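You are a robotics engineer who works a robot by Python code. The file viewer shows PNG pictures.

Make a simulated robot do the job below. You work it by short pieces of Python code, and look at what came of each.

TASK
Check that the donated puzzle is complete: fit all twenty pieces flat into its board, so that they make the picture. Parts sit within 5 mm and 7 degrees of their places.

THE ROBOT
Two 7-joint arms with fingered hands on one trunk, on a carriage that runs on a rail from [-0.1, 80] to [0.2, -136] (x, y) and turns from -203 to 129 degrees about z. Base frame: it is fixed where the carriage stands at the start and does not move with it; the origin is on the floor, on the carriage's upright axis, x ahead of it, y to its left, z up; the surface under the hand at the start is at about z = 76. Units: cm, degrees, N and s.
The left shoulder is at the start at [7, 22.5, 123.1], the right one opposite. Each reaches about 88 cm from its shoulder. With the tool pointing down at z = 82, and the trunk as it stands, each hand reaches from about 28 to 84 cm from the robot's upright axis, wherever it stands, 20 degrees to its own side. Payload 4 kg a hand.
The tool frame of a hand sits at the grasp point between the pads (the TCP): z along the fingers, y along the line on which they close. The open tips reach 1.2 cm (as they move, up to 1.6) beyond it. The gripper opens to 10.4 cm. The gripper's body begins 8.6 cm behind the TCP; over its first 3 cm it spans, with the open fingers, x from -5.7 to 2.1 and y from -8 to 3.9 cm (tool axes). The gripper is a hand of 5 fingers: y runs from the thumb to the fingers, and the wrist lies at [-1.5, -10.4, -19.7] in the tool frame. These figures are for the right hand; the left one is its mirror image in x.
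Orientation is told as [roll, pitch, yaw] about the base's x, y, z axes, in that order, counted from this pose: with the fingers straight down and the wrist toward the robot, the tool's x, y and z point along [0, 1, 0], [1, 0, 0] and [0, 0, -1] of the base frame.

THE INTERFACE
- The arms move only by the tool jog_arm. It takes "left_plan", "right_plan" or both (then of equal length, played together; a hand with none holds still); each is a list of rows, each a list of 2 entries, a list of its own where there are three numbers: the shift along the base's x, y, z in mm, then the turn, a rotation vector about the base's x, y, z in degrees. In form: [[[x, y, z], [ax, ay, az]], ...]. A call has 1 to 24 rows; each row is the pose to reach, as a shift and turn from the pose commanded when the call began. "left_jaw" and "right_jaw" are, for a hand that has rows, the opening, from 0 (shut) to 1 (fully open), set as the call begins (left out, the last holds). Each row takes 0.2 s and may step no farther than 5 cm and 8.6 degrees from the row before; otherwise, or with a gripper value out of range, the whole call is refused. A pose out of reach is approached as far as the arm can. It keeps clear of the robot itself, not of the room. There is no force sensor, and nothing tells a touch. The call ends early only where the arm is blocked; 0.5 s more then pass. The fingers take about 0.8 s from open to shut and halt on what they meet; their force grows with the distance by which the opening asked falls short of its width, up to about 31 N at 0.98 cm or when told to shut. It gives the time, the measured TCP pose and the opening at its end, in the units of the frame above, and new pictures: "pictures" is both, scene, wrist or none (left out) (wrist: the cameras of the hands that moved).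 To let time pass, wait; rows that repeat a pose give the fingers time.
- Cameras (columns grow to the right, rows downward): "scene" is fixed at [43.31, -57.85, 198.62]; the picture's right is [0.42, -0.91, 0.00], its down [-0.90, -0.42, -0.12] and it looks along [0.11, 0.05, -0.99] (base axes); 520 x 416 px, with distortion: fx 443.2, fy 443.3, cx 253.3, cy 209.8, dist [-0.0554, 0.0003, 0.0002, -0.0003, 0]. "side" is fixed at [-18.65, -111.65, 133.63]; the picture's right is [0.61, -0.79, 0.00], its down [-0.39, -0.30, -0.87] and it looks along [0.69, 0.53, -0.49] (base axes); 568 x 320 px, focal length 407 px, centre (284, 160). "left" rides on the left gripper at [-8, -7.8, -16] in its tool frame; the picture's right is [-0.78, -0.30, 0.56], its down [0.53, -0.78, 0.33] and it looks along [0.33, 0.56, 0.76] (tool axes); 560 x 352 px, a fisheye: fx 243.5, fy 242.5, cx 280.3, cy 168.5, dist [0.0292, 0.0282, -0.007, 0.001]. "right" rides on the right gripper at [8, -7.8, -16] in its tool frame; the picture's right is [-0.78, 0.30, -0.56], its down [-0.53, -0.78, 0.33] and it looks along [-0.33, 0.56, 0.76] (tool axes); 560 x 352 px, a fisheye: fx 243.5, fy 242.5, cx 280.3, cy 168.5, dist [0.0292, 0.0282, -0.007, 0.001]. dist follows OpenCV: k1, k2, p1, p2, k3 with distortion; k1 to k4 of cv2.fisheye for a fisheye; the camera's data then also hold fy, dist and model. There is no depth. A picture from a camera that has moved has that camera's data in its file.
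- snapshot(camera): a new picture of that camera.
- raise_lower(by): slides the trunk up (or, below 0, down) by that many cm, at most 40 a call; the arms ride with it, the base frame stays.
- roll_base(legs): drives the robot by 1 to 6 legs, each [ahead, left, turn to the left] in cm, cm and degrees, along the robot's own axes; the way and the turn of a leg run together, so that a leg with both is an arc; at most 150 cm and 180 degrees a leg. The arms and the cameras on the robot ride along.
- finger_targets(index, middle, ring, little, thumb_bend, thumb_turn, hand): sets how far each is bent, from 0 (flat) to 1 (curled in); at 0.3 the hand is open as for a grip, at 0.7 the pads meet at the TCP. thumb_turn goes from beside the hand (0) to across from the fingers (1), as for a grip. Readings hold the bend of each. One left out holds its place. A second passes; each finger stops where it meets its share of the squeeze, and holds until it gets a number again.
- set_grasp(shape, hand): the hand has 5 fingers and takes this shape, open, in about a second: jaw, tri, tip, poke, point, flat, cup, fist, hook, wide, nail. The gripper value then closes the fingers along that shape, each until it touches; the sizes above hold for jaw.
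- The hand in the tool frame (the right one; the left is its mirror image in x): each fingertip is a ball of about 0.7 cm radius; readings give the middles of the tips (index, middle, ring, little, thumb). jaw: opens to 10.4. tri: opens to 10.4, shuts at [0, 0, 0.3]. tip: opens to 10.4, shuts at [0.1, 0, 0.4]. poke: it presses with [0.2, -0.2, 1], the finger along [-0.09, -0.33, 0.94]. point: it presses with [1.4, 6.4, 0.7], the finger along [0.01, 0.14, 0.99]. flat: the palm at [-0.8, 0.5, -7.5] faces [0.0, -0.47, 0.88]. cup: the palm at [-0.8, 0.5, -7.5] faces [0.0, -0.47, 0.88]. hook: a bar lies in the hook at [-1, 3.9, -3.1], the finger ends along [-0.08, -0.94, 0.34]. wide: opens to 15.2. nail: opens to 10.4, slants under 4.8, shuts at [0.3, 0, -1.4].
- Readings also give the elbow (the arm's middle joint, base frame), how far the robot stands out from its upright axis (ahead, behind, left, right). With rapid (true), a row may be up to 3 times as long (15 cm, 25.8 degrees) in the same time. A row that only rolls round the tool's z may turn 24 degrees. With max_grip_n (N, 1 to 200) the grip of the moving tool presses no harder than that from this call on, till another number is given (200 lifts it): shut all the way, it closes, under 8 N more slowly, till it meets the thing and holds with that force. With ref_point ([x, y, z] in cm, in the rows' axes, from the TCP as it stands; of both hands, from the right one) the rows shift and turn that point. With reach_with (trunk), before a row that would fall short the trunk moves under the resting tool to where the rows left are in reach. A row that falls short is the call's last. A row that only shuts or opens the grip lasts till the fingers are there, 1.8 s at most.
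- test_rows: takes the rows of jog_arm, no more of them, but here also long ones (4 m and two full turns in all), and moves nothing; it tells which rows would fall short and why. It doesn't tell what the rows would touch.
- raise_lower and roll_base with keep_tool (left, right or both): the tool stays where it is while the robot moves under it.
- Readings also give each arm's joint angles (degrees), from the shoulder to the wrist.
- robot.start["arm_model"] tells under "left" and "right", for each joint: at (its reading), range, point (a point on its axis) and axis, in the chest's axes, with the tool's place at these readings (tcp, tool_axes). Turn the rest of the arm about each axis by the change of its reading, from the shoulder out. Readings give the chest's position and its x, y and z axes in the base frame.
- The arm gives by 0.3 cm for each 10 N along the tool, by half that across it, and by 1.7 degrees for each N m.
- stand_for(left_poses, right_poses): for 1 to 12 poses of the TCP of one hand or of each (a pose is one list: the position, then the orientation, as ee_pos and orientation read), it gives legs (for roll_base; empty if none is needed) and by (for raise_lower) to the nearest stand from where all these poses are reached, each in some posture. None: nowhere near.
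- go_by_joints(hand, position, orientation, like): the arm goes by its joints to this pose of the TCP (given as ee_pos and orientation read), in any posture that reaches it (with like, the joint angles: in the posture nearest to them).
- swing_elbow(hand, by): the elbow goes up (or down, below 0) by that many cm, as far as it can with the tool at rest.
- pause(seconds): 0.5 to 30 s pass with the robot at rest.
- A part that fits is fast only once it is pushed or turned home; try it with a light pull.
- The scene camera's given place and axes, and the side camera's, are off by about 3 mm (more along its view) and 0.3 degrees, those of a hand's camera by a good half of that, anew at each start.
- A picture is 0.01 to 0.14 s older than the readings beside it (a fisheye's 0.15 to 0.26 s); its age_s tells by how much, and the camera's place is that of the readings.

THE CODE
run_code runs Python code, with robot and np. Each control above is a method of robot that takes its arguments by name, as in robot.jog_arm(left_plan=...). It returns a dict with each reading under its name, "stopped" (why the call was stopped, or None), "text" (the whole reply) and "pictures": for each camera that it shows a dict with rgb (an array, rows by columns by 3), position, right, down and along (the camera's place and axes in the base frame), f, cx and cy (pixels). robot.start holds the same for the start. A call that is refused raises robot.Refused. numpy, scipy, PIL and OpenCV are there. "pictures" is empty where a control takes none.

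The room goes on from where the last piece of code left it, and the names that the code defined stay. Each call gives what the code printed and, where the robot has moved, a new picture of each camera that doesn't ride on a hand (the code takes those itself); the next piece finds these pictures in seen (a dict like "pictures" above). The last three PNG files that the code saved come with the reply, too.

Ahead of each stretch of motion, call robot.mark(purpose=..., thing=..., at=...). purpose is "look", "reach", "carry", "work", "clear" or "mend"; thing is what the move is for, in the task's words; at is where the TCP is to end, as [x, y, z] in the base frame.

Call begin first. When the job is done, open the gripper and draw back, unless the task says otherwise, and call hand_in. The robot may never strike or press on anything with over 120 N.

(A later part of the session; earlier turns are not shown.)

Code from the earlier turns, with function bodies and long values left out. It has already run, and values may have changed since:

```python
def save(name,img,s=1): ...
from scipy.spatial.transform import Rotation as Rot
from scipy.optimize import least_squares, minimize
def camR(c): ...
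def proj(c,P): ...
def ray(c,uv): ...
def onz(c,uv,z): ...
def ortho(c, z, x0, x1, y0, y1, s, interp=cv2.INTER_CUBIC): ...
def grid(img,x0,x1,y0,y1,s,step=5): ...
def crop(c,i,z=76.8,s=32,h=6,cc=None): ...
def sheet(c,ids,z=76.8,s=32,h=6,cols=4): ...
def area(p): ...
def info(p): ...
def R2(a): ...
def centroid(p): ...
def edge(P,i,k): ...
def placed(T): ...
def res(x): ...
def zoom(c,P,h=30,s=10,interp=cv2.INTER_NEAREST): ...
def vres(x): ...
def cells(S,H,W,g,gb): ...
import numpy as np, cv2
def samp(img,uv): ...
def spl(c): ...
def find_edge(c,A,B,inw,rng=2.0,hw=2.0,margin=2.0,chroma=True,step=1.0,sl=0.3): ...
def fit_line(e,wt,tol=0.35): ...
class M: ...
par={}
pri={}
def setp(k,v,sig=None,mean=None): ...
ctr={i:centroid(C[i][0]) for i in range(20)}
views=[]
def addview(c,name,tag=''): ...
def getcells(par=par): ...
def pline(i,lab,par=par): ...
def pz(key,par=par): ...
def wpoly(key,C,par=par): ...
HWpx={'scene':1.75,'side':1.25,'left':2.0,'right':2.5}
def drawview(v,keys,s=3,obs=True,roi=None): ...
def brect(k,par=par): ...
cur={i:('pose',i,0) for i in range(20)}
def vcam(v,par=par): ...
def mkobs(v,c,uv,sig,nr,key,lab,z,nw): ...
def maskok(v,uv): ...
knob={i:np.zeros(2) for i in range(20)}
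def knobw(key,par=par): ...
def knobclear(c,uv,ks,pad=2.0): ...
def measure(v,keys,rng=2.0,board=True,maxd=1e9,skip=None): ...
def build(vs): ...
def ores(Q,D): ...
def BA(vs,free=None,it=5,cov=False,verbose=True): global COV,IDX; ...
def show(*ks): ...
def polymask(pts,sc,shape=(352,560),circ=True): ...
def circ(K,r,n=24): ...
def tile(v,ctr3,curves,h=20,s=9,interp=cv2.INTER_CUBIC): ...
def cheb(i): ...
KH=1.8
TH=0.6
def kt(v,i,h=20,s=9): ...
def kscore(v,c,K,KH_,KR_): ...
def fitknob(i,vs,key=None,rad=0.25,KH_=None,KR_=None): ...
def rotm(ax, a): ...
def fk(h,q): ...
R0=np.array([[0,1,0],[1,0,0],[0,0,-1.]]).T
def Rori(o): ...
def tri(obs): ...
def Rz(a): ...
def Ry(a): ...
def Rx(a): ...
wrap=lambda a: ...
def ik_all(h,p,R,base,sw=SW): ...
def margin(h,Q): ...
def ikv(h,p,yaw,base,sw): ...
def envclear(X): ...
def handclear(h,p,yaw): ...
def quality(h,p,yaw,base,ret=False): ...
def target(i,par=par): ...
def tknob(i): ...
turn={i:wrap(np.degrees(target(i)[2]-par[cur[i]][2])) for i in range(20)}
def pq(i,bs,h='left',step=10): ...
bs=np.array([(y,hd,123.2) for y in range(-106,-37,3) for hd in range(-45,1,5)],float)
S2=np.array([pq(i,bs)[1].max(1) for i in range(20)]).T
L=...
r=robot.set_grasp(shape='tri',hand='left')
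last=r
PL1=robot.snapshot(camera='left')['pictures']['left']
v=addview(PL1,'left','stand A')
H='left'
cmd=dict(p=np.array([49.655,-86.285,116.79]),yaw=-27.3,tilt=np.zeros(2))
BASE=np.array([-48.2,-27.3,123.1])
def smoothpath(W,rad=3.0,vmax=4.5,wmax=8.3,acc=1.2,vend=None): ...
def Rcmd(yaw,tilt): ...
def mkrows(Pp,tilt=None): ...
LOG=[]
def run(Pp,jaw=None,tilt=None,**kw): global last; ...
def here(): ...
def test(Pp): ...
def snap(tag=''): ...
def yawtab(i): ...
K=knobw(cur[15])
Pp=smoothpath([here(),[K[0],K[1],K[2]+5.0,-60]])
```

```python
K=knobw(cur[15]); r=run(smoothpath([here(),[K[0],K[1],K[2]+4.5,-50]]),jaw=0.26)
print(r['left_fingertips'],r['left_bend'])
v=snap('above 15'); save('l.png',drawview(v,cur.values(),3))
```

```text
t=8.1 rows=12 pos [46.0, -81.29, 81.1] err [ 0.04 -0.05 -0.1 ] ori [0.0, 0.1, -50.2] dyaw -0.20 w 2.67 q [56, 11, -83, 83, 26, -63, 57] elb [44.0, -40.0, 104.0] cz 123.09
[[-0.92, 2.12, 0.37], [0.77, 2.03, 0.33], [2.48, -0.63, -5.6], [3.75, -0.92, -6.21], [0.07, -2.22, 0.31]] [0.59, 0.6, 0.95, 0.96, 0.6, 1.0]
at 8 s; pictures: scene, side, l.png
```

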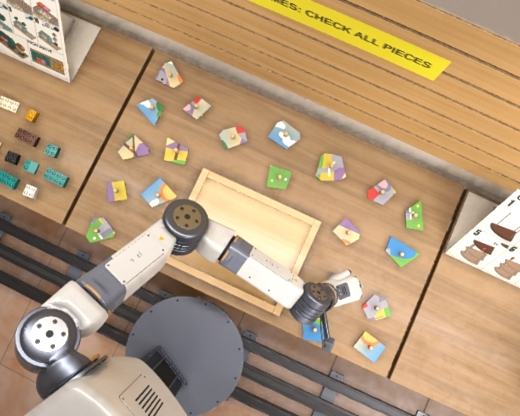

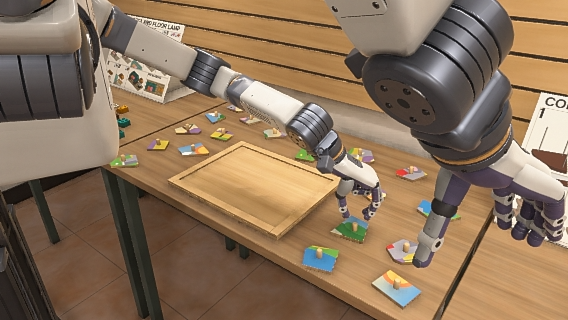

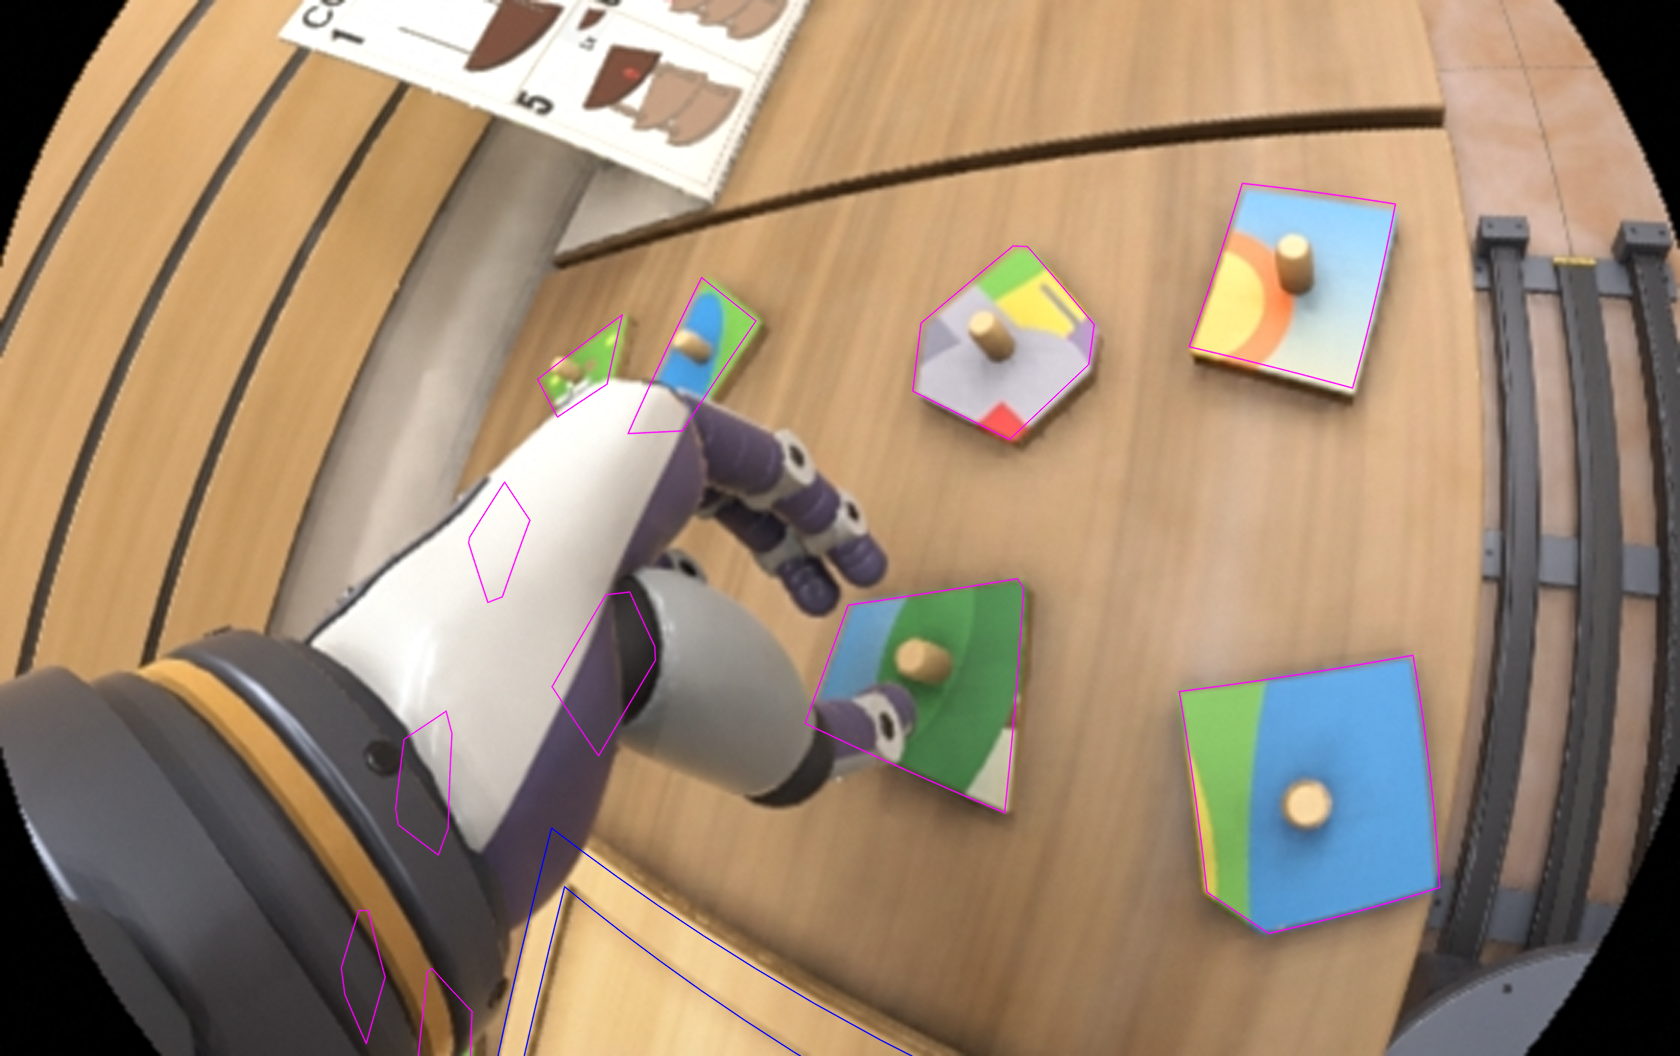

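```python
body=[(0,660),(140,650),(300,620),(480,470),(600,365),(690,372),(810,425),(880,510),(900,560),(885,600),(830,628),(790,615),(750,570),(715,535),(720,580),(790,630),(820,685),(890,670),(930,700),(915,765),(845,790),(790,822),(720,805),(630,765),(595,860),(530,940),(520,1056),(0,1056)]
MOPEN=polymask([body],3); v['mask']=MOPEN
for rng in(3.5,2,1.5):
    measure(v,list(cur.values()),rng=rng); BA(views,cov=True)
show('zt','zr','g','HW','bin','bout',('cam','left'),('pp','left'),('bias','left'),('view',v['id']))
def toolpose(v):
    """tool pose implied by the view's fitted camera"""
    d=par[('view',v['id'])]; c=v['c']; R=camR(c); Rt=Rori(v['ori']); W=R.T@Rot.from_rotvec(-d[3:]).as_matrix()@R
    return c['position']+d[:3]@R+W@(v['tcp']-c['position']),W@Rt
def ball(c,X,r):
    d=X-c['position']; d/=np.linalg.norm(d); a=np.cross(d,[0,0,1.]); a/=np.linalg.norm(a); b=np.cross(d,a); t=np.linspace(0,2*np.pi,24,endpoint=False)
    return X+r*(np.cos(t)[:,None]*a+np.sin(t)[:,None]*b)
KR=0.52
for i in(15,16,18,19):
    d,_=fitknob(i,[v],rad=0.1); knob[i]=knob[i]+R2(-par[cur[i]][2])@d; print(i,d.round(3),knob[i].round(3))
C=getcells(); c=vcam(v); tp,Rt=toolpose(v); K=knobw(cur[15]); print('tool',tp.round(2),'knob',K.round(2))
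Pw=wpoly(cur[15],C)
a=tile(v,K+[0,0,2],[(ball(c,tp+Rt@v['tips'][k],0.7),(0,255,0)) for k in(0,1,4)]+[(circ(K,KR),(0,0,0)),(circ(K+[0,0,KH],KR),(255,0,255)),(Pw,(255,0,255))],60,7)
save('a.png',a)
save('b.png',np.hstack([kt(v,i,42,6) for i in(16,19,18)]))
```

```text
N 840 robust chi 0.51 sc0:194/0.08px si1:212/0.09px le2:110/0.07px ri3:148/0.11px le4:118/0.08px le5:58/0.07px
N 840 robust chi 0.50 sc0:194/0.08px si1:212/0.09px le2:110/0.07px ri3:148/0.10px le4:118/0.09px le5:58/0.06px
N 840 robust chi 0.50 sc0:194/0.08px si1:212/0.09px le2:110/0.07px ri3:148/0.10px le4:118/0.09px le5:58/0.05px
zt [76.4701] +- [0.1434]
zr [77.285] +- [0.1433]
g [0.0172] +- [0.0236]
HW [24.0038 32.0424] +- [0.134  0.1776]
bin [24.2442 32.26  ] +- [0.0896 0.1046]
bout [28.2003 36.2222] +- [0.048  0.0532]
('cam', 'left') [-0.1154 -0.1937 -0.1636 -0.0003 -0.0017  0.0008] +- [0.101  0.0987 0.1275 0.0015 0.0015 0.0013]
('pp', 'left') [-0.1545 -0.2172] +- [0.3735 0.3496]
('bias', 'left') [-0.0159] +- [0.028]
('view', 5) [-0.0408 -0.0223 -0.0728  0.0015  0.0012  0.0034] +- [0.0418 0.0432 0.0422 0.001  0.001  0.0009]
15 [-0.032 -0.081] [-0.246 -0.702]
16 [-0.033  0.051] [ 0.23  -0.203]
18 [-0.   -0.01] [0.018 0.216]
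19 [0.096 0.012] [-0.087 -0.027]
tool [ 45.99 -81.25  81.19] knob [ 46.06 -81.47  76.47]
at 8 s; pictures: a.png, b.png
```

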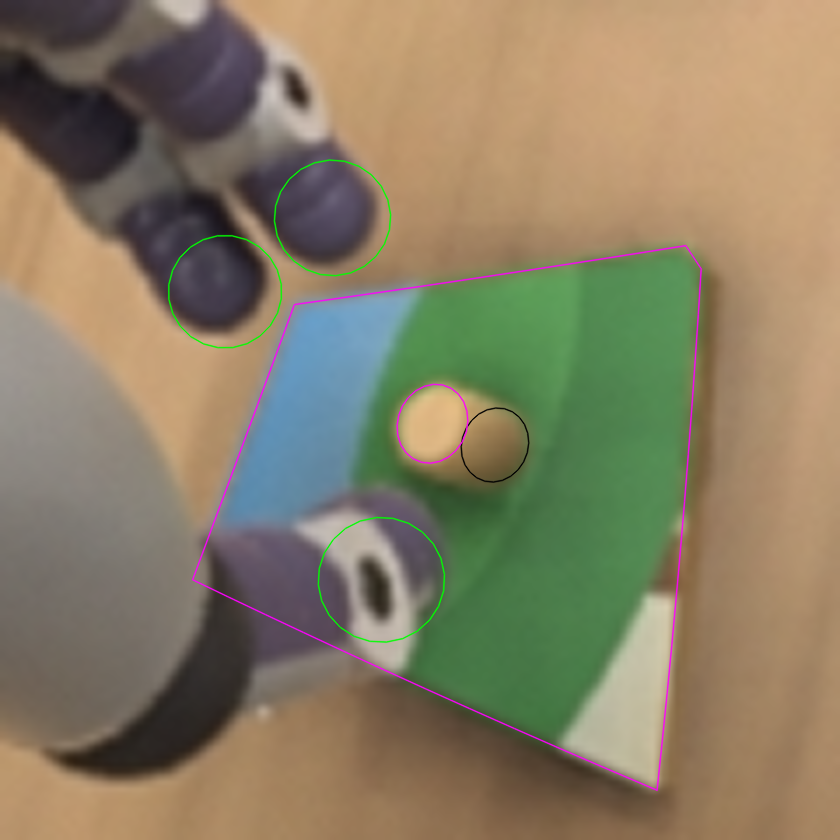

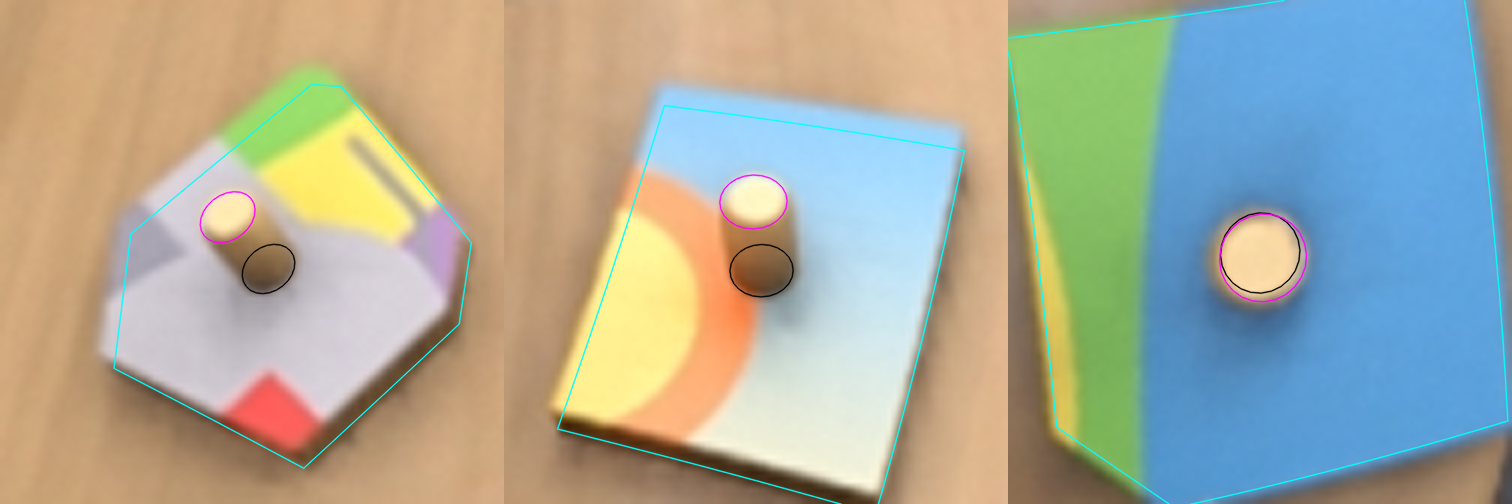

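```python
KR=0.57; GZ=1.4; GOFF=np.array([-0.05,0.08])
def grasp_pose(i,yaw):
    K=knobw(cur[i]); Rt=Rori([0,0,yaw]); return np.r_[K+[0,0,GZ]-Rt@np.r_[GOFF,0],yaw]
g=grasp_pose(15,-50); print(g)
r=run(smoothpath([here(),g])); print(r['left_fingertips'])
v0=snap('around 15'); v0['mask']=MOPEN
r=run(np.array([here()]),jaw=0.0,max_grip_n=8); print(r['left_fingertips'],r['left_bend'])
v1=snap('grip 15')
C=getcells(); K=knobw(cur[15])
save('a.png',np.hstack([tile(w,K+[0,0,1],[(wpoly(cur[15],C),(255,0,255))],65,6) for w in(v0,v1)]))
save('l.png',drawview(v1,cur.values(),3))
```

```text
[ 46.04598709 -81.37471189  77.87010592 -50.        ]
t=9.1 rows=3 pos [46.02, -81.5, 77.97] err [-0.03 -0.13  0.1 ] ori [0.0, 0.1, -50.2] dyaw -0.20 w 2.68 q [53, 9, -84, 78, 24, -59, 57] elb [42.0, -41.0, 103.0] cz 123.09
[[-0.92, 2.12, 0.37], [0.77, 2.03, 0.33], [2.48, -0.63, -5.6], [3.75, -0.92, -6.21], [0.07, -2.22, 0.31]]
t=10.0 rows=1 pos [46.02, -81.52, 77.97] err [-0.03 -0.15  0.1 ] ori [0.0, 0.0, -50.2] dyaw -0.20 w 1.61 q [53, 9, -84, 78, 24, -59, 57] elb [42.0, -41.0, 103.0] cz 123.09
[[-0.87, 1.8, 0.38], [0.76, 1.05, 0.35], [2.48, -0.63, -5.6], [3.75, -0.92, -6.21], [-0.02, -1.73, 0.26]] [0.61, 0.68, 0.95, 0.96, 0.62, 1.0]
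at 10 s; pictures: scene, side, a.png, l.png
```

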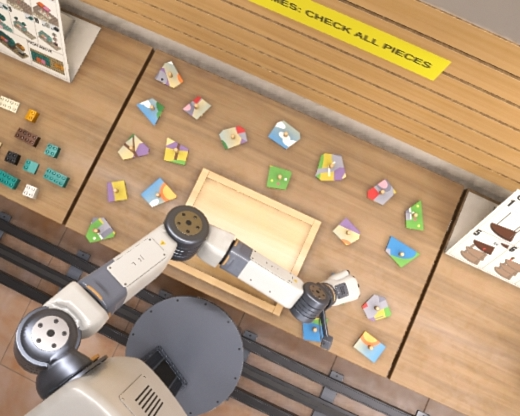

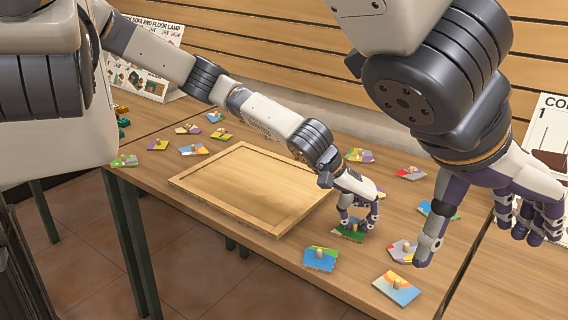

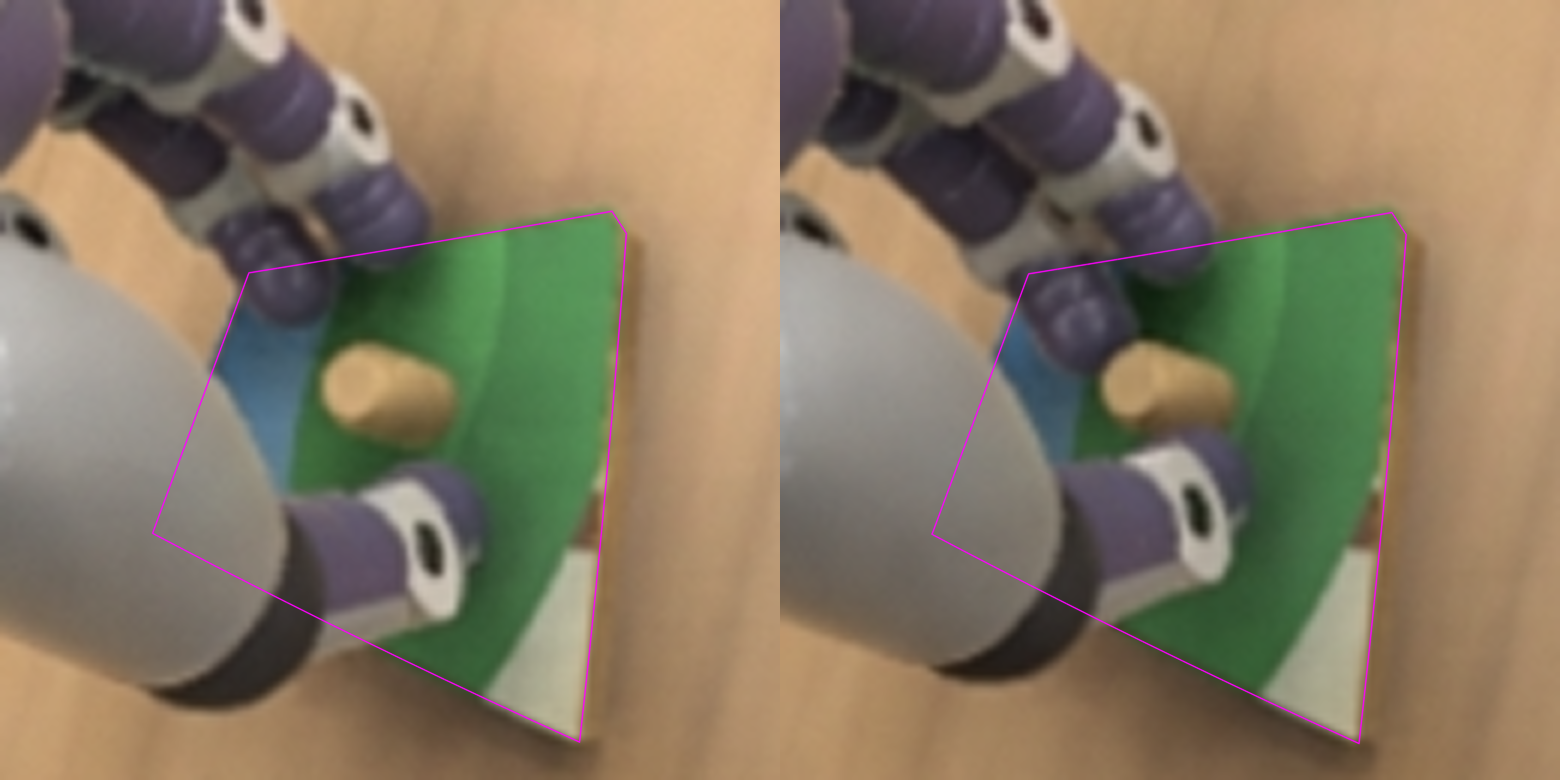

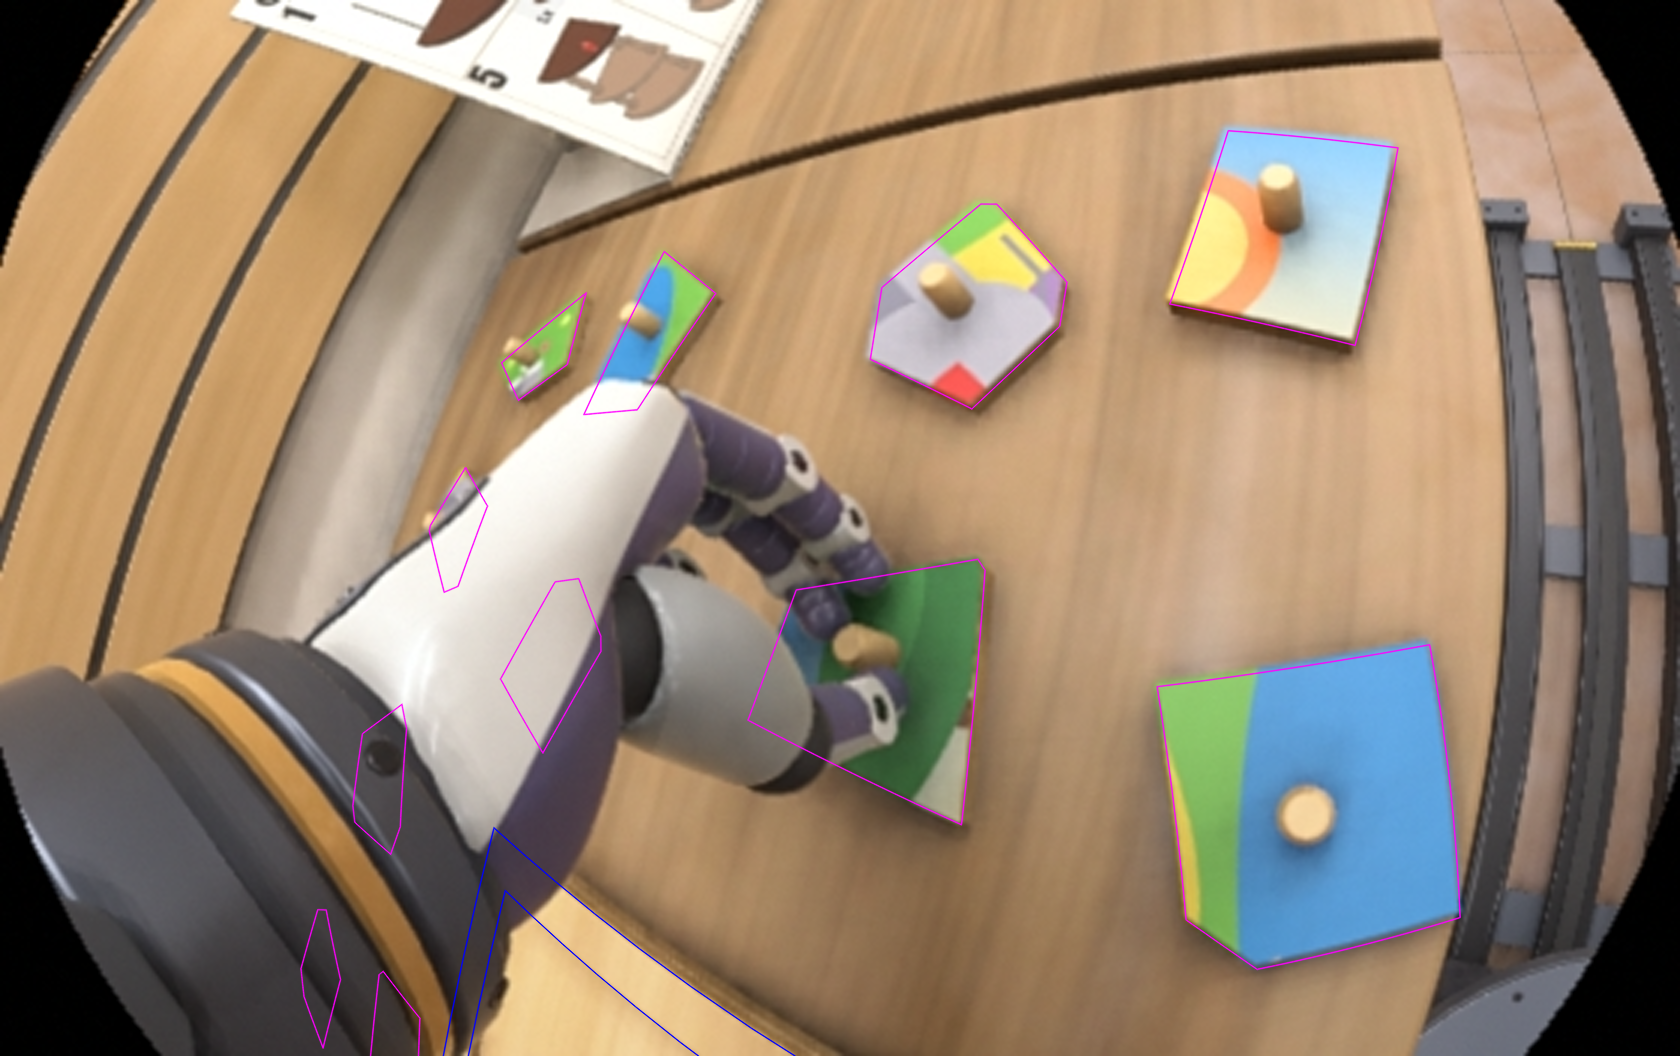

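```python
v2=snap('grip 15 b'); rs=robot.snapshot(camera='side'); print(rs['text']); sd=rs['pictures']['side']; spl(sd)
rr=robot.snapshot(camera='right')['pictures']['right']
vs_=dict(c=sd,name='side',id=-1); 
tp,Rt=toolpose(v2); c=vcam(vs_)
a=tile(v2,K+[0,0,1],[(wpoly(cur[15],C),(255,0,255))]+[(ball(vcam(v2),tp+Rt@v2['tips'][k],0.7),(0,255,0)) for k in(0,1,4)],65,6)
b=tile(vs_,K+[0,0,2],[(ball(c,tp+Rt@v2['tips'][k],0.7),(0,255,0)) for k in(0,1,4)],30,13)
save('a.png',np.hstack([a,b])); save('b.png',tile(vs_,K+[0,0,2],[],40,13)); save('r.png',rr['rgb'],2)
```

```text
taken
at 10 s; pictures: a.png, b.png, r.png
```

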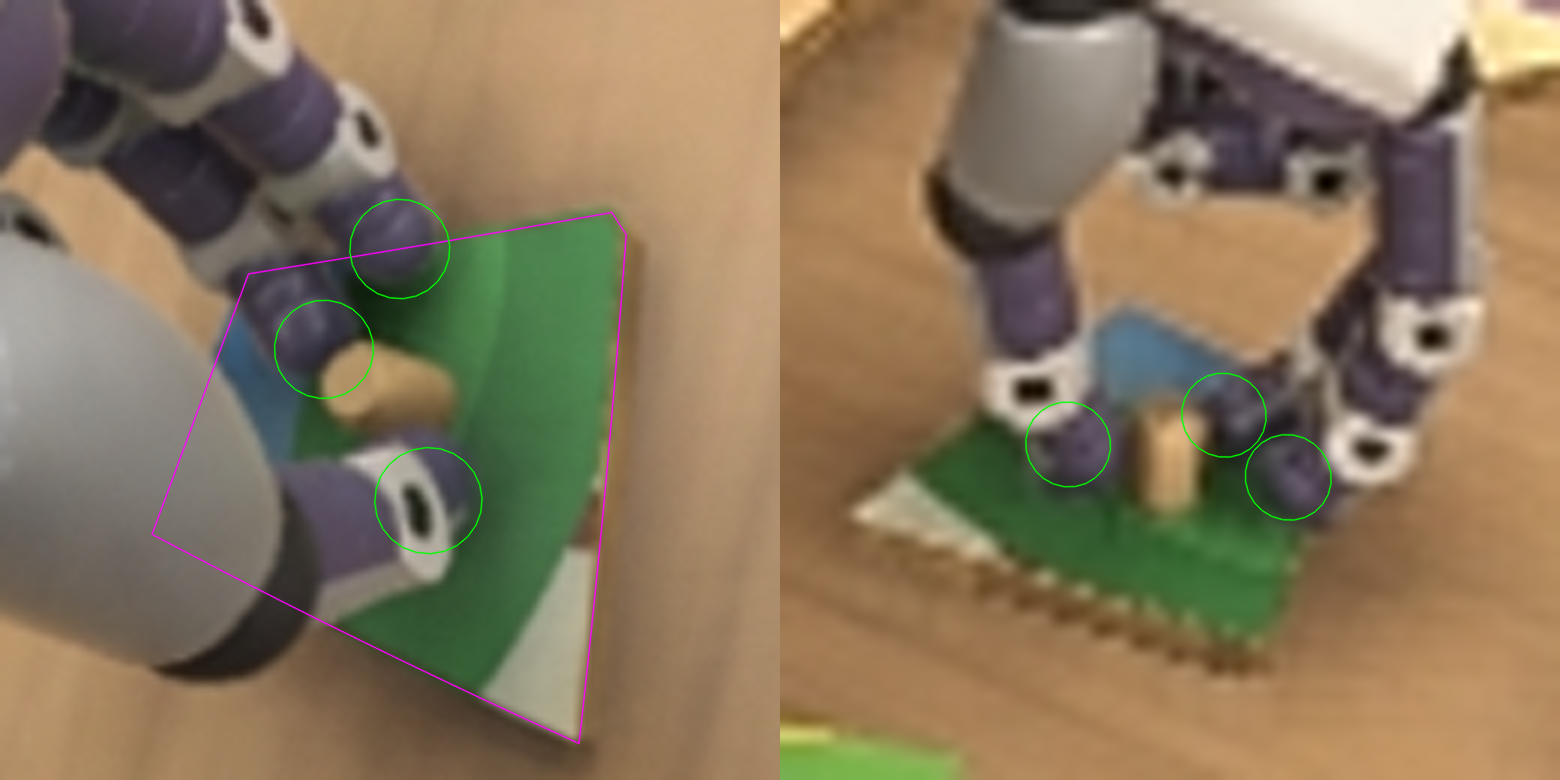

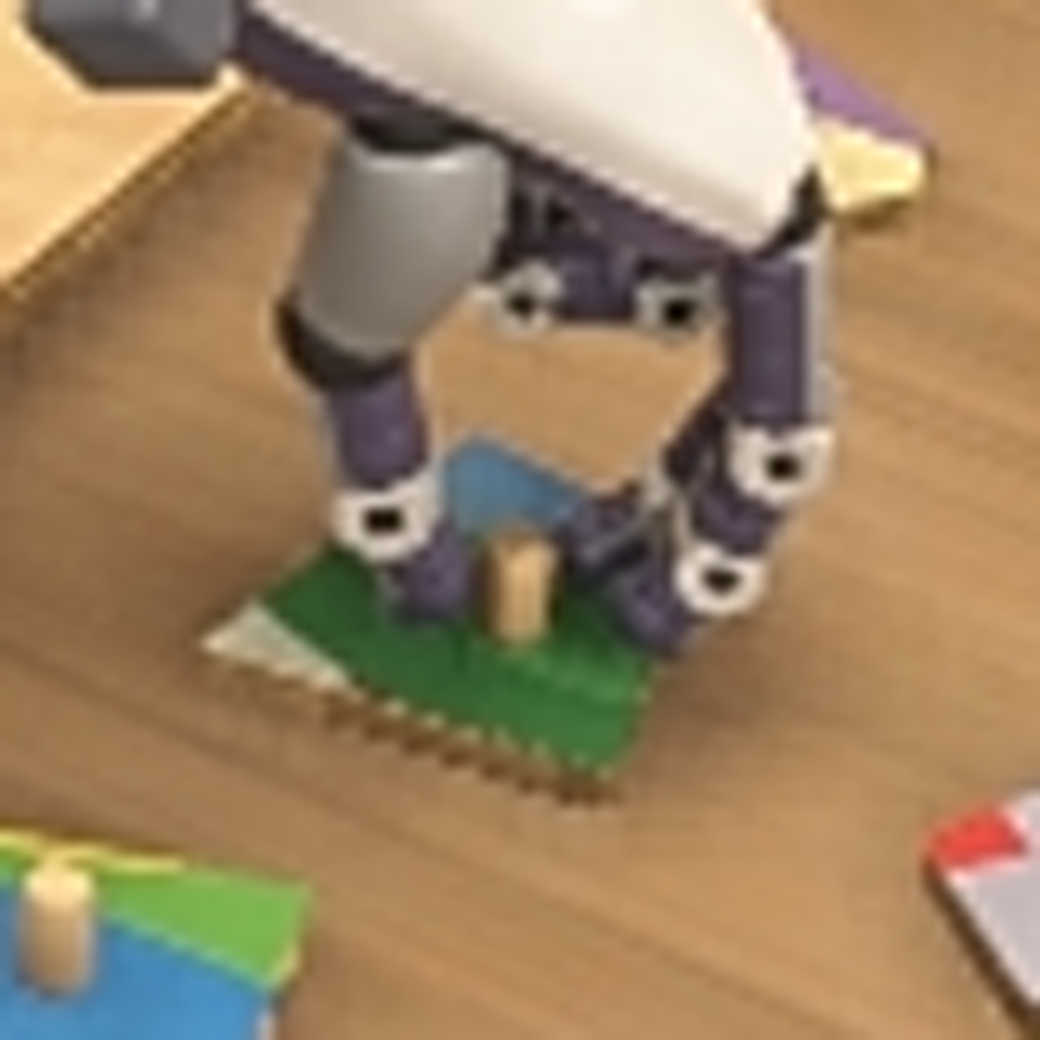

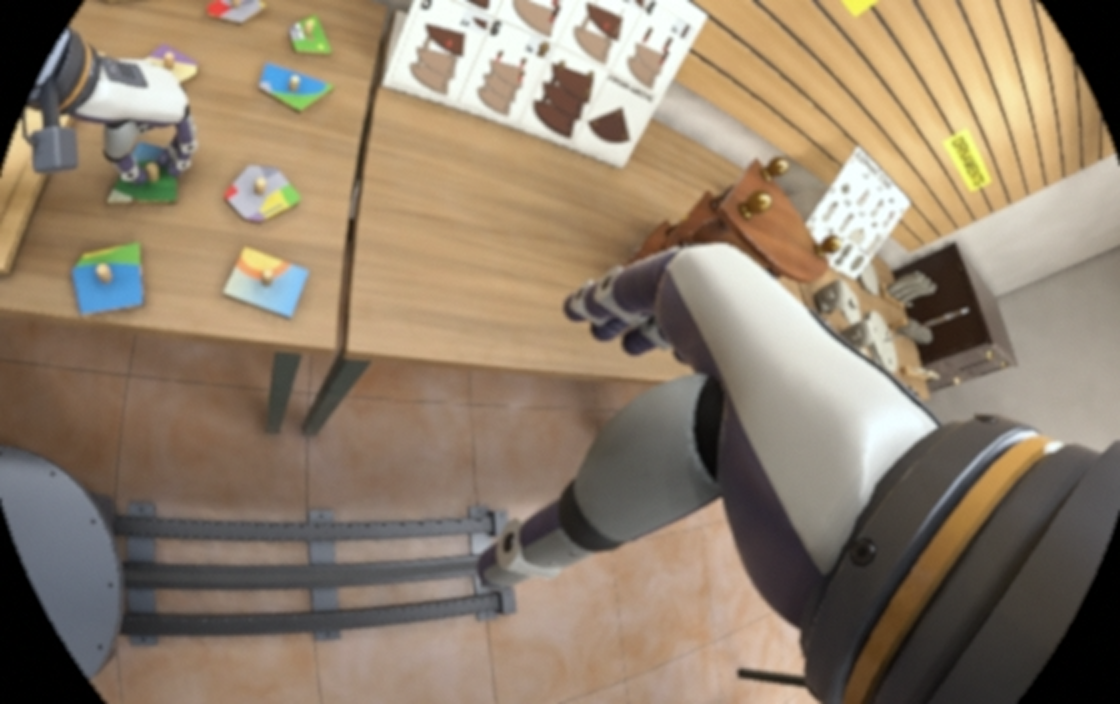

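```python
GZ=1.72
g=grasp_pose(15,-50)
robot.mark(purpose='mend',thing='puzzle piece with the tree top (top left corner)',at=[round(float(a),1) for a in g[:3]])
r=run(np.array([g]),jaw=0.22); print(r['left_fingertips'])
r=run(np.array([here()]),jaw=0.0); print(r['left_fingertips'],r['left_bend'])
v2=snap('grip 15 c'); sd=robot.snapshot(camera='side')['pictures']['side']; vs_=dict(c=sd,name='side',id=-1)
tp,Rt=toolpose(v2); c=vcam(vs_)
a=tile(v2,K+[0,0,1],[(wpoly(cur[15],C),(255,0,255))],65,6)
b=tile(vs_,K+[0,0,2],[],30,13)
save('a.png',np.hstack([a,b]))
```

```text
t=10.7 rows=1 pos [45.82, -81.45, 78.26] err [-0.23 -0.08  0.07] ori [0.0, 0.1, -50.2] dyaw -0.20 w 2.33 q [54, 10, -85, 79, 25, -59, 58] elb [43.0, -41.0, 103.0] cz 123.03
[[-0.95, 1.93, 0.42], [0.79, 1.91, 0.43], [2.48, -0.63, -5.6], [3.75, -0.92, -6.21], [-0.02, -1.96, 0.27]]
t=12.2 rows=1 pos [45.83, -81.45, 78.24] err [-0.22 -0.08  0.05] ori [0.1, 0.1, -50.2] dyaw -0.20 w 0.22 q [54, 10, -85, 79, 25, -59, 58] elb [43.0, -41.0, 103.0] cz 123.03
[[-0.99, 0.6, 0.38], [0.88, 0.61, 0.37], [2.52, -0.64, -6.08], [3.63, -0.83, -6.66], [-0.01, -1.11, 0.29]] [0.7, 0.7, 0.98, 0.99, 0.68, 1.0]
at 12 s; pictures: scene, side, a.png
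```

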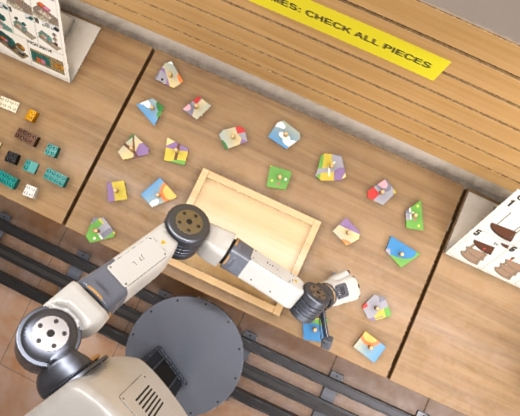

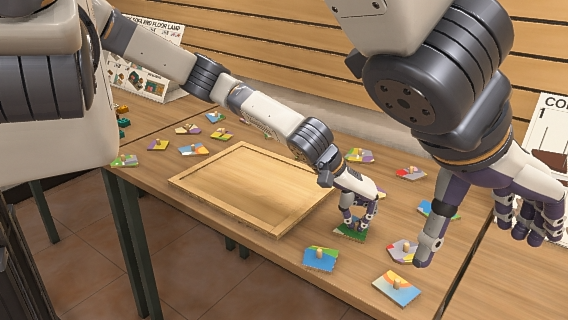

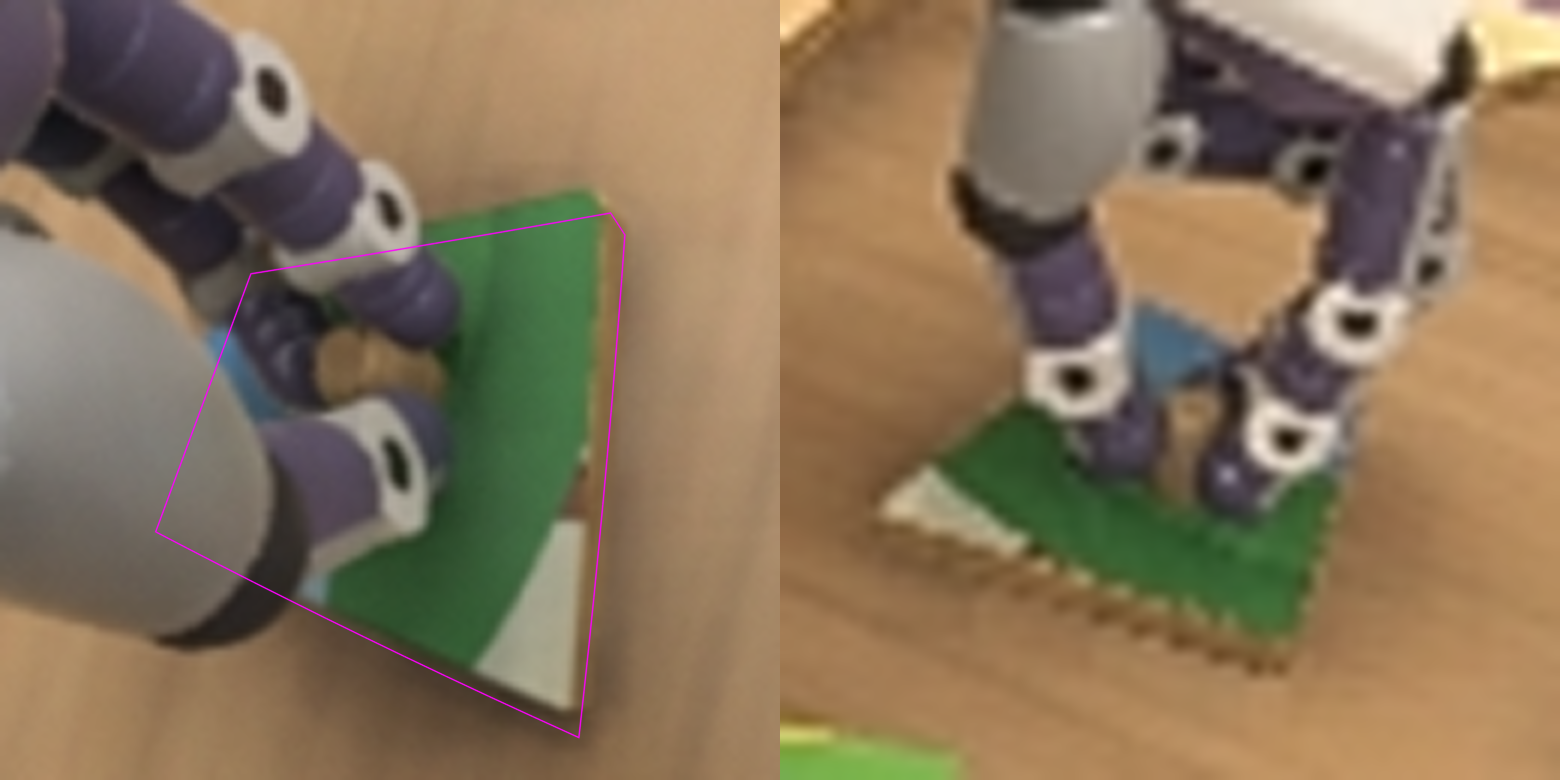

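```python
shut=[(0,660),(140,650),(300,620),(480,470),(600,365),(690,372),(800,450),(870,530),(910,590),(915,640),(910,720),(885,752),(820,775),(780,790),(720,785),(630,760),(595,860),(530,940),(520,1056),(0,1056)]
MSHUT=polymask([shut],3)
for k in list(pri):
    if k[0]=='view': pri[k]=(pri[k][0],np.array([.08,.08,.08,.002,.002,.002]))
def addview(c,name,tag=''):
    v=dict(c=c,name=name,id=len(views),obs=[],tag=tag); views.append(v)
    if name in('left','right'): setp(('view',v['id']),np.zeros(6),np.array([.08,.08,.08,.002,.002,.002]))
    return v
def register(v,keys,rngs=(3.5,2,1.5),**kw):
    for rng in rngs:
        measure(v,keys,rng=rng,**kw); BA([v],free=lambda k:k==('view',v['id']),verbose=False,cov=True,it=4)
    tp,Rt=toolpose(v); e=Rot.from_matrix(Rt@R0.T).as_euler('xyz',degrees=True); v['tp']=tp; v['Rt']=Rt
    print('reg',v['id'],v['tag'],'n',len(v['obs']),'res %.2f'%(1.48*np.median([abs(o['res']) for o in v['obs']])),'tool-cmd',(tp-v['cmd'][:3]).round(3),'ori',e[:2].round(2),'dyaw %.2f'%wrap(e[2]-v['cmd'][3]),'| read-cmd',(v['tcp']-v['cmd'][:3]).round(2),'sd',np.sqrt(np.diag(COV)[IDX[('view',v['id'])]][:3]).round(3))
others=[k for i,k in cur.items() if i!=15]
register(views[5],list(cur.values())); register(v0,list(cur.values()))
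v2['mask']=MSHUT; register(v2,others)
BA(views,cov=True); show('zt','zr','g','HW','bin','bout',('cam','left'),('pp','left'),('bias','left'))
def piece3(i,C): return np.c_[C[i][0]-ctr[i],np.zeros(len(C[i][0]))]
def pose6(key): x,y,th=par[key]; return np.array([x,y,pz(key),0,0,th])
def Rp(x): return Rot.from_rotvec([x[3],x[4],0]).as_matrix()@Rz(x[5])
def meas6(v,i,x,C,rng,needwood=True):
    c=vcam(v); R=Rp(x); Pw=piece3(i,C)@R.T+x[:3]; n=len(Pw); out=[]; hw=HWpx[v['name']]; K=x[:3]+R@np.r_[knob[i],0]
    for k,lab in enumerate(C[i][1]):
        nl,d=pline(i,lab); nw=R@np.r_[nl,0]; e=find_edge(c,Pw[k],Pw[(k+1)%n],-nw,rng=rng,hw=hw,margin=hw+0.5)
        if e is None: continue
        wood=(e['co'][:,0]>=e['co'][:,1])&(e['co'][:,1]>=e['co'][:,2]+4) if needwood else True
        wt=e['good']*wood*maskok(v,e['p'])*knobclear(c,e['p'],[K])*np.clip(e['con']/35,0,1)**2*(e['con']>10)
        for uv,sig,nr in fit_line(e,wt):
            X=onz(c,uv,x[2]); X2=onz(c,uv+nr*0.5,x[2]); out.append(dict(o=c['position'],r=ray(c,uv),n=nl,d=d,sc=abs((X2-X)@nw)*2,sig=sig,b=par[('bias',v['name'])][0],uv=uv,lab=lab,v=v['id']))
    return out
def solve6(obs,x0,mu,sg):
    O=np.array([o['o'] for o in obs]); D=np.array([o['r'] for o in obs]); N=np.array([o['n'] for o in obs]); d,sc,sig,b=[np.array([o[k] for o in obs]) for k in('d','sc','sig','b')]
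    def rs(x):
        R=Rp(x); o=(O-x[:3])@R; r=D@R; L=o[:,:2]-r[:,:2]*(o[:,2]/r[:,2])[:,None]; return (((L*N).sum(1)-d)/sc-b)/sig
    def f(x):
        r=rs(x); return np.r_[np.sign(r)*2*np.sqrt(np.log1p((r/2)**2)),(x-mu)/sg]
    s=least_squares(f,x0,x_scale=[1,1,1,.2,.2,.2]); return s.x,np.linalg.inv(s.jac.T@s.jac),rs(s.x)*sig
def fit6(vs,i,x0,sg=(1,1,0.3,0.1,0.1,0.3),rngs=(6,3,1.5,1.5),mu=None,**kw):
    C=getcells(); x=x0.copy(); mu=x0 if mu is None else mu
    for rng in rngs:
        obs=sum([meas6(v,i,x,C,rng if v['name']=='left' else min(rng,2),**kw) for v in vs],[]); x,cv_,rs=solve6(obs,x,mu,np.array(sg))
    sd=np.sqrt(np.diag(cv_)); print('fit6',i,'n',len(obs),'rms %.2f'%np.sqrt((rs**2).mean()),x[:3].round(3),np.degrees(x[3:]).round(2),'sd',sd[:3].round(3),np.degrees(sd[3:]).round(2))
    return x,obs
def tile6(v,i,x,obs=(),h=65,s=6,more=()):
    C=getcells(); R=Rp(x); Pw=piece3(i,C)@R.T+x[:3]; K=x[:3]+R@np.r_[knob[i],0]; c=vcam(v)
    im=tile(v,K,[(Pw,(255,0,255)),(circ(np.zeros(3),KR)@R.T+K+R[:,2]*KH,(255,0,255))]+list(more),h,s); u=np.round(proj(c,K))-h
    for o in obs:
        if o['v']==v['id']: cv2.circle(im,tuple(np.round(((o['uv']-u+0.5)*s-0.5)*16).astype(int)),40,(0,0,0),-1,cv2.LINE_AA,4)
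    return im
x0=pose6(cur[15]); print(x0[:3],np.degrees(x0[5]))
xa,oa=fit6([v0],15,x0); xb,ob=fit6([v2],15,x0)
spl(sd); xc,oc=fit6([v2,vs_],15,xb)
save('a.png',np.hstack([tile6(v2,15,xc,oc),tile6(vs_,15,xc,oc,30,13)]))
```

```text
reg 5 above 15 n 58 res 0.05 tool-cmd [ 0.027 -0.013 -0.013] ori [-0.03  0.07] dyaw 0.02 | read-cmd [ 0.04 -0.05 -0.1 ] sd [0.01  0.012 0.005]
reg 6 around 15 n 60 res 0.08 tool-cmd [-0.035 -0.147  0.001] ori [0.12 0.23] dyaw -0.38 | read-cmd [-0.03 -0.13  0.1 ] sd [0.007 0.011 0.004]
reg 9 grip 15 c n 52 res 0.08 tool-cmd [-0.216 -0.105 -0.07 ] ori [0.12 0.22] dyaw -0.38 | read-cmd [-0.22 -0.08  0.05] sd [0.008 0.013 0.004]
N 952 robust chi 0.47 le2:110/0.07px ri3:148/0.11px le4:118/0.10px le5:58/0.03px le6:60/0.05px le9:52/0.05px
zt [76.5671] +- [0.1467]
zr [77.3784] +- [0.1465]
g [0.0126] +- [0.0218]
HW [23.9305 31.9236] +- [0.1246 0.1654]
bin [24.1891 32.1988] +- [0.0903 0.1064]
bout [28.1428 36.1557] +- [0.0514 0.0586]
('cam', 'left') [-0.0977 -0.1503 -0.1821  0.0004 -0.002  -0.0004] +- [0.1039 0.1019 0.1341 0.0015 0.0015 0.0013]
('pp', 'left') [-0.2771 -0.1723] +- [0.3707 0.3351]
('bias', 'left') [-0.0031] +- [0.025]
[ 46.32556986 -80.6827753   76.56713413] -5.198737475194454
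fit6 15 n 8 rms 0.03 [ 46.315 -80.684  76.568] [-0.17  0.37 -5.13] sd [0.023 0.009 0.045] [1.12 0.31 0.47]
fit6 15 n 6 rms 0.00 [ 46.586 -80.901  76.569] [-0.12  0.57 -3.74] sd [0.04  0.009 0.051] [0.99 1.52 0.43]
fit6 15 n 14 rms 0.18 [ 46.537 -80.901  76.652] [ 0.85  1.15 -3.33] sd [0.018 0.009 0.027] [0.53 0.41 0.27]
at 12 s; pictures: a.png
```

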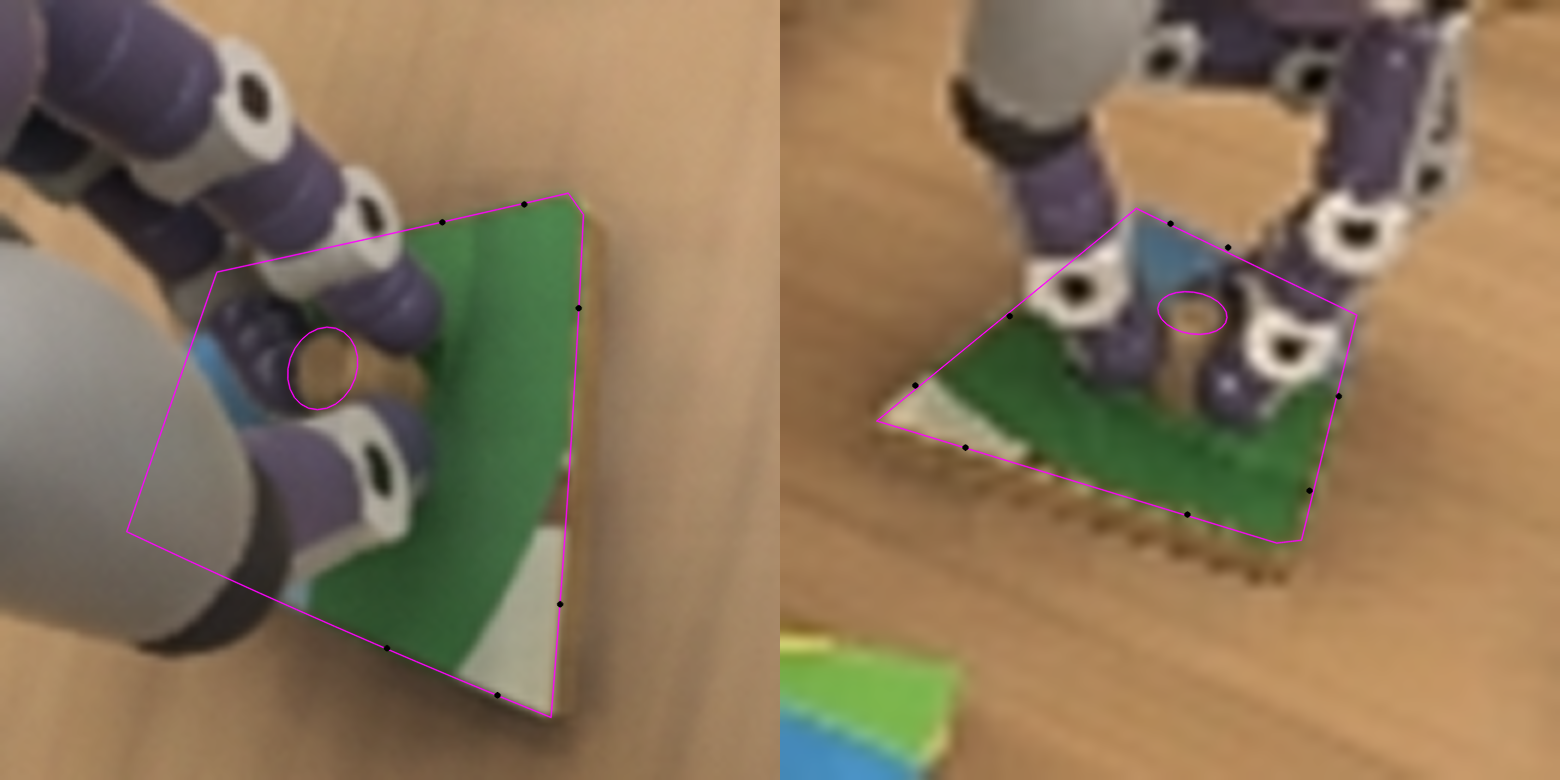

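```python
register(v2,others,rngs=(1.5,))
xb,ob=fit6([v2],15,xb,sg=(1,1,0.05,0.02,0.02,0.3),mu=x0,rngs=(1.5,))
hold={}
def sethold(i,v,x):
    hold.update(i=i,p=v['Rt'].T@(x[:3]-v['tp']),R=v['Rt'].T@Rp(x))
    print('peg foot in tool',(hold['p']+hold['R']@np.r_[knob[i],0]).round(3))
def x_from(tp,Rt):
    R=Rt@hold['R']; th=np.arctan2(R[1,0]-R[0,1],R[0,0]+R[1,1]); rv=Rot.from_matrix(R@Rz(-th)).as_rotvec(); return np.r_[tp+Rt@hold['p'],rv[:2],th]
def tool_for(xy,z,th,near):
    """tool pose (fingers vertical) that puts the held piece at xy,z with angle th"""
    x=x_from(np.zeros(3),Rori([0,0,near])); yaw=near+wrap(np.degrees(th-x[5])); return np.r_[np.r_[xy,z]-Rori([0,0,yaw])@hold['p'],yaw]
sethold(15,v2,xb)
t=target(15); hv=tool_for(t[:2]+[-0.4,-0.4],par['zr'][0]+TH+0.6,t[2],cmd['yaw']+turn[15]); print(hv)
h0=here(); Pp=smoothpath([h0,[h0[0],h0[1],83.5,h0[3]],[hv[0],hv[1],83.5,hv[3]],hv]); print(Pp.round(1)); print(test(Pp))
robot.mark(purpose='carry',thing='puzzle piece with the tree top (top left corner)',at=[round(float(a),1) for a in hv[:3]-[0,0,1.2]])
r=run(Pp); print(r['left_fingertips'])
v3=snap('hover 15'); v3['mask']=MSHUT
save('l.png',drawview(v3,others,3))
```

```text
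reg 9 grip 15 c n 52 res 0.05 tool-cmd [-0.224 -0.091  0.012] ori [0.09 0.16] dyaw -0.31 | read-cmd [-0.22 -0.08  0.05] sd [0.008 0.013 0.004]
fit6 15 n 6 rms 0.01 [ 46.595 -80.901  76.572] [-0.11  0.22 -3.77] sd [0.027 0.009 0.033] [0.68 0.92 0.32]
peg foot in tool [0.291 0.404 1.627]
[ 54.61195449 -39.43188349  80.21012905 -46.47508601]
[[ 46.  -81.4  79.1 -50. ]
 [ 46.  -81.4  81.1 -50. ]
 [ 46.5 -79.2  83.1 -49.8]
 [ 47.3 -75.2  83.5 -49.5]
 [ 48.2 -71.1  83.5 -49.1]
 [ 49.  -67.   83.5 -48.8]
 [ 49.8 -62.8  83.5 -48.4]
 [ 50.7 -58.7  83.5 -48.1]
 [ 51.5 -54.6  83.5 -47.8]
 [ 52.3 -50.5  83.5 -47.4]
 [ 53.2 -46.4  83.5 -47.1]
 [ 54.  -42.5  83.4 -46.7]
 [ 54.5 -39.8  82.6 -46.5]
 [ 54.6 -39.4  80.9 -46.5]
 [ 54.6 -39.4  80.2 -46.5]]
every row is in reach
left fingertips at the last pose, as now bent (base frame): [[54.3, -40.6, 79.8], [55.6, -39.3, 79.8], [55.9, -37.3, 86.2], [56.6, -36.5, 86.8], [53.8, -38.7, 79.9]]
t=15.6 rows=15 pos [54.66, -39.5, 80.25] err [ 0.05 -0.07  0.04] ori [0.0, 0.3, -46.7] dyaw -0.22 w 0.24 q [45, 77, -83, 114, 34, -30, 46] elb [38.0, -5.0, 116.0] cz 122.99
[[-0.96, 0.58, 0.4], [0.82, 0.64, 0.45], [2.5, -0.36, -6.58], [3.71, -0.46, -6.97], [-0.01, -1.11, 0.29]]
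at 16 s; pictures: scene, side, l.png
```

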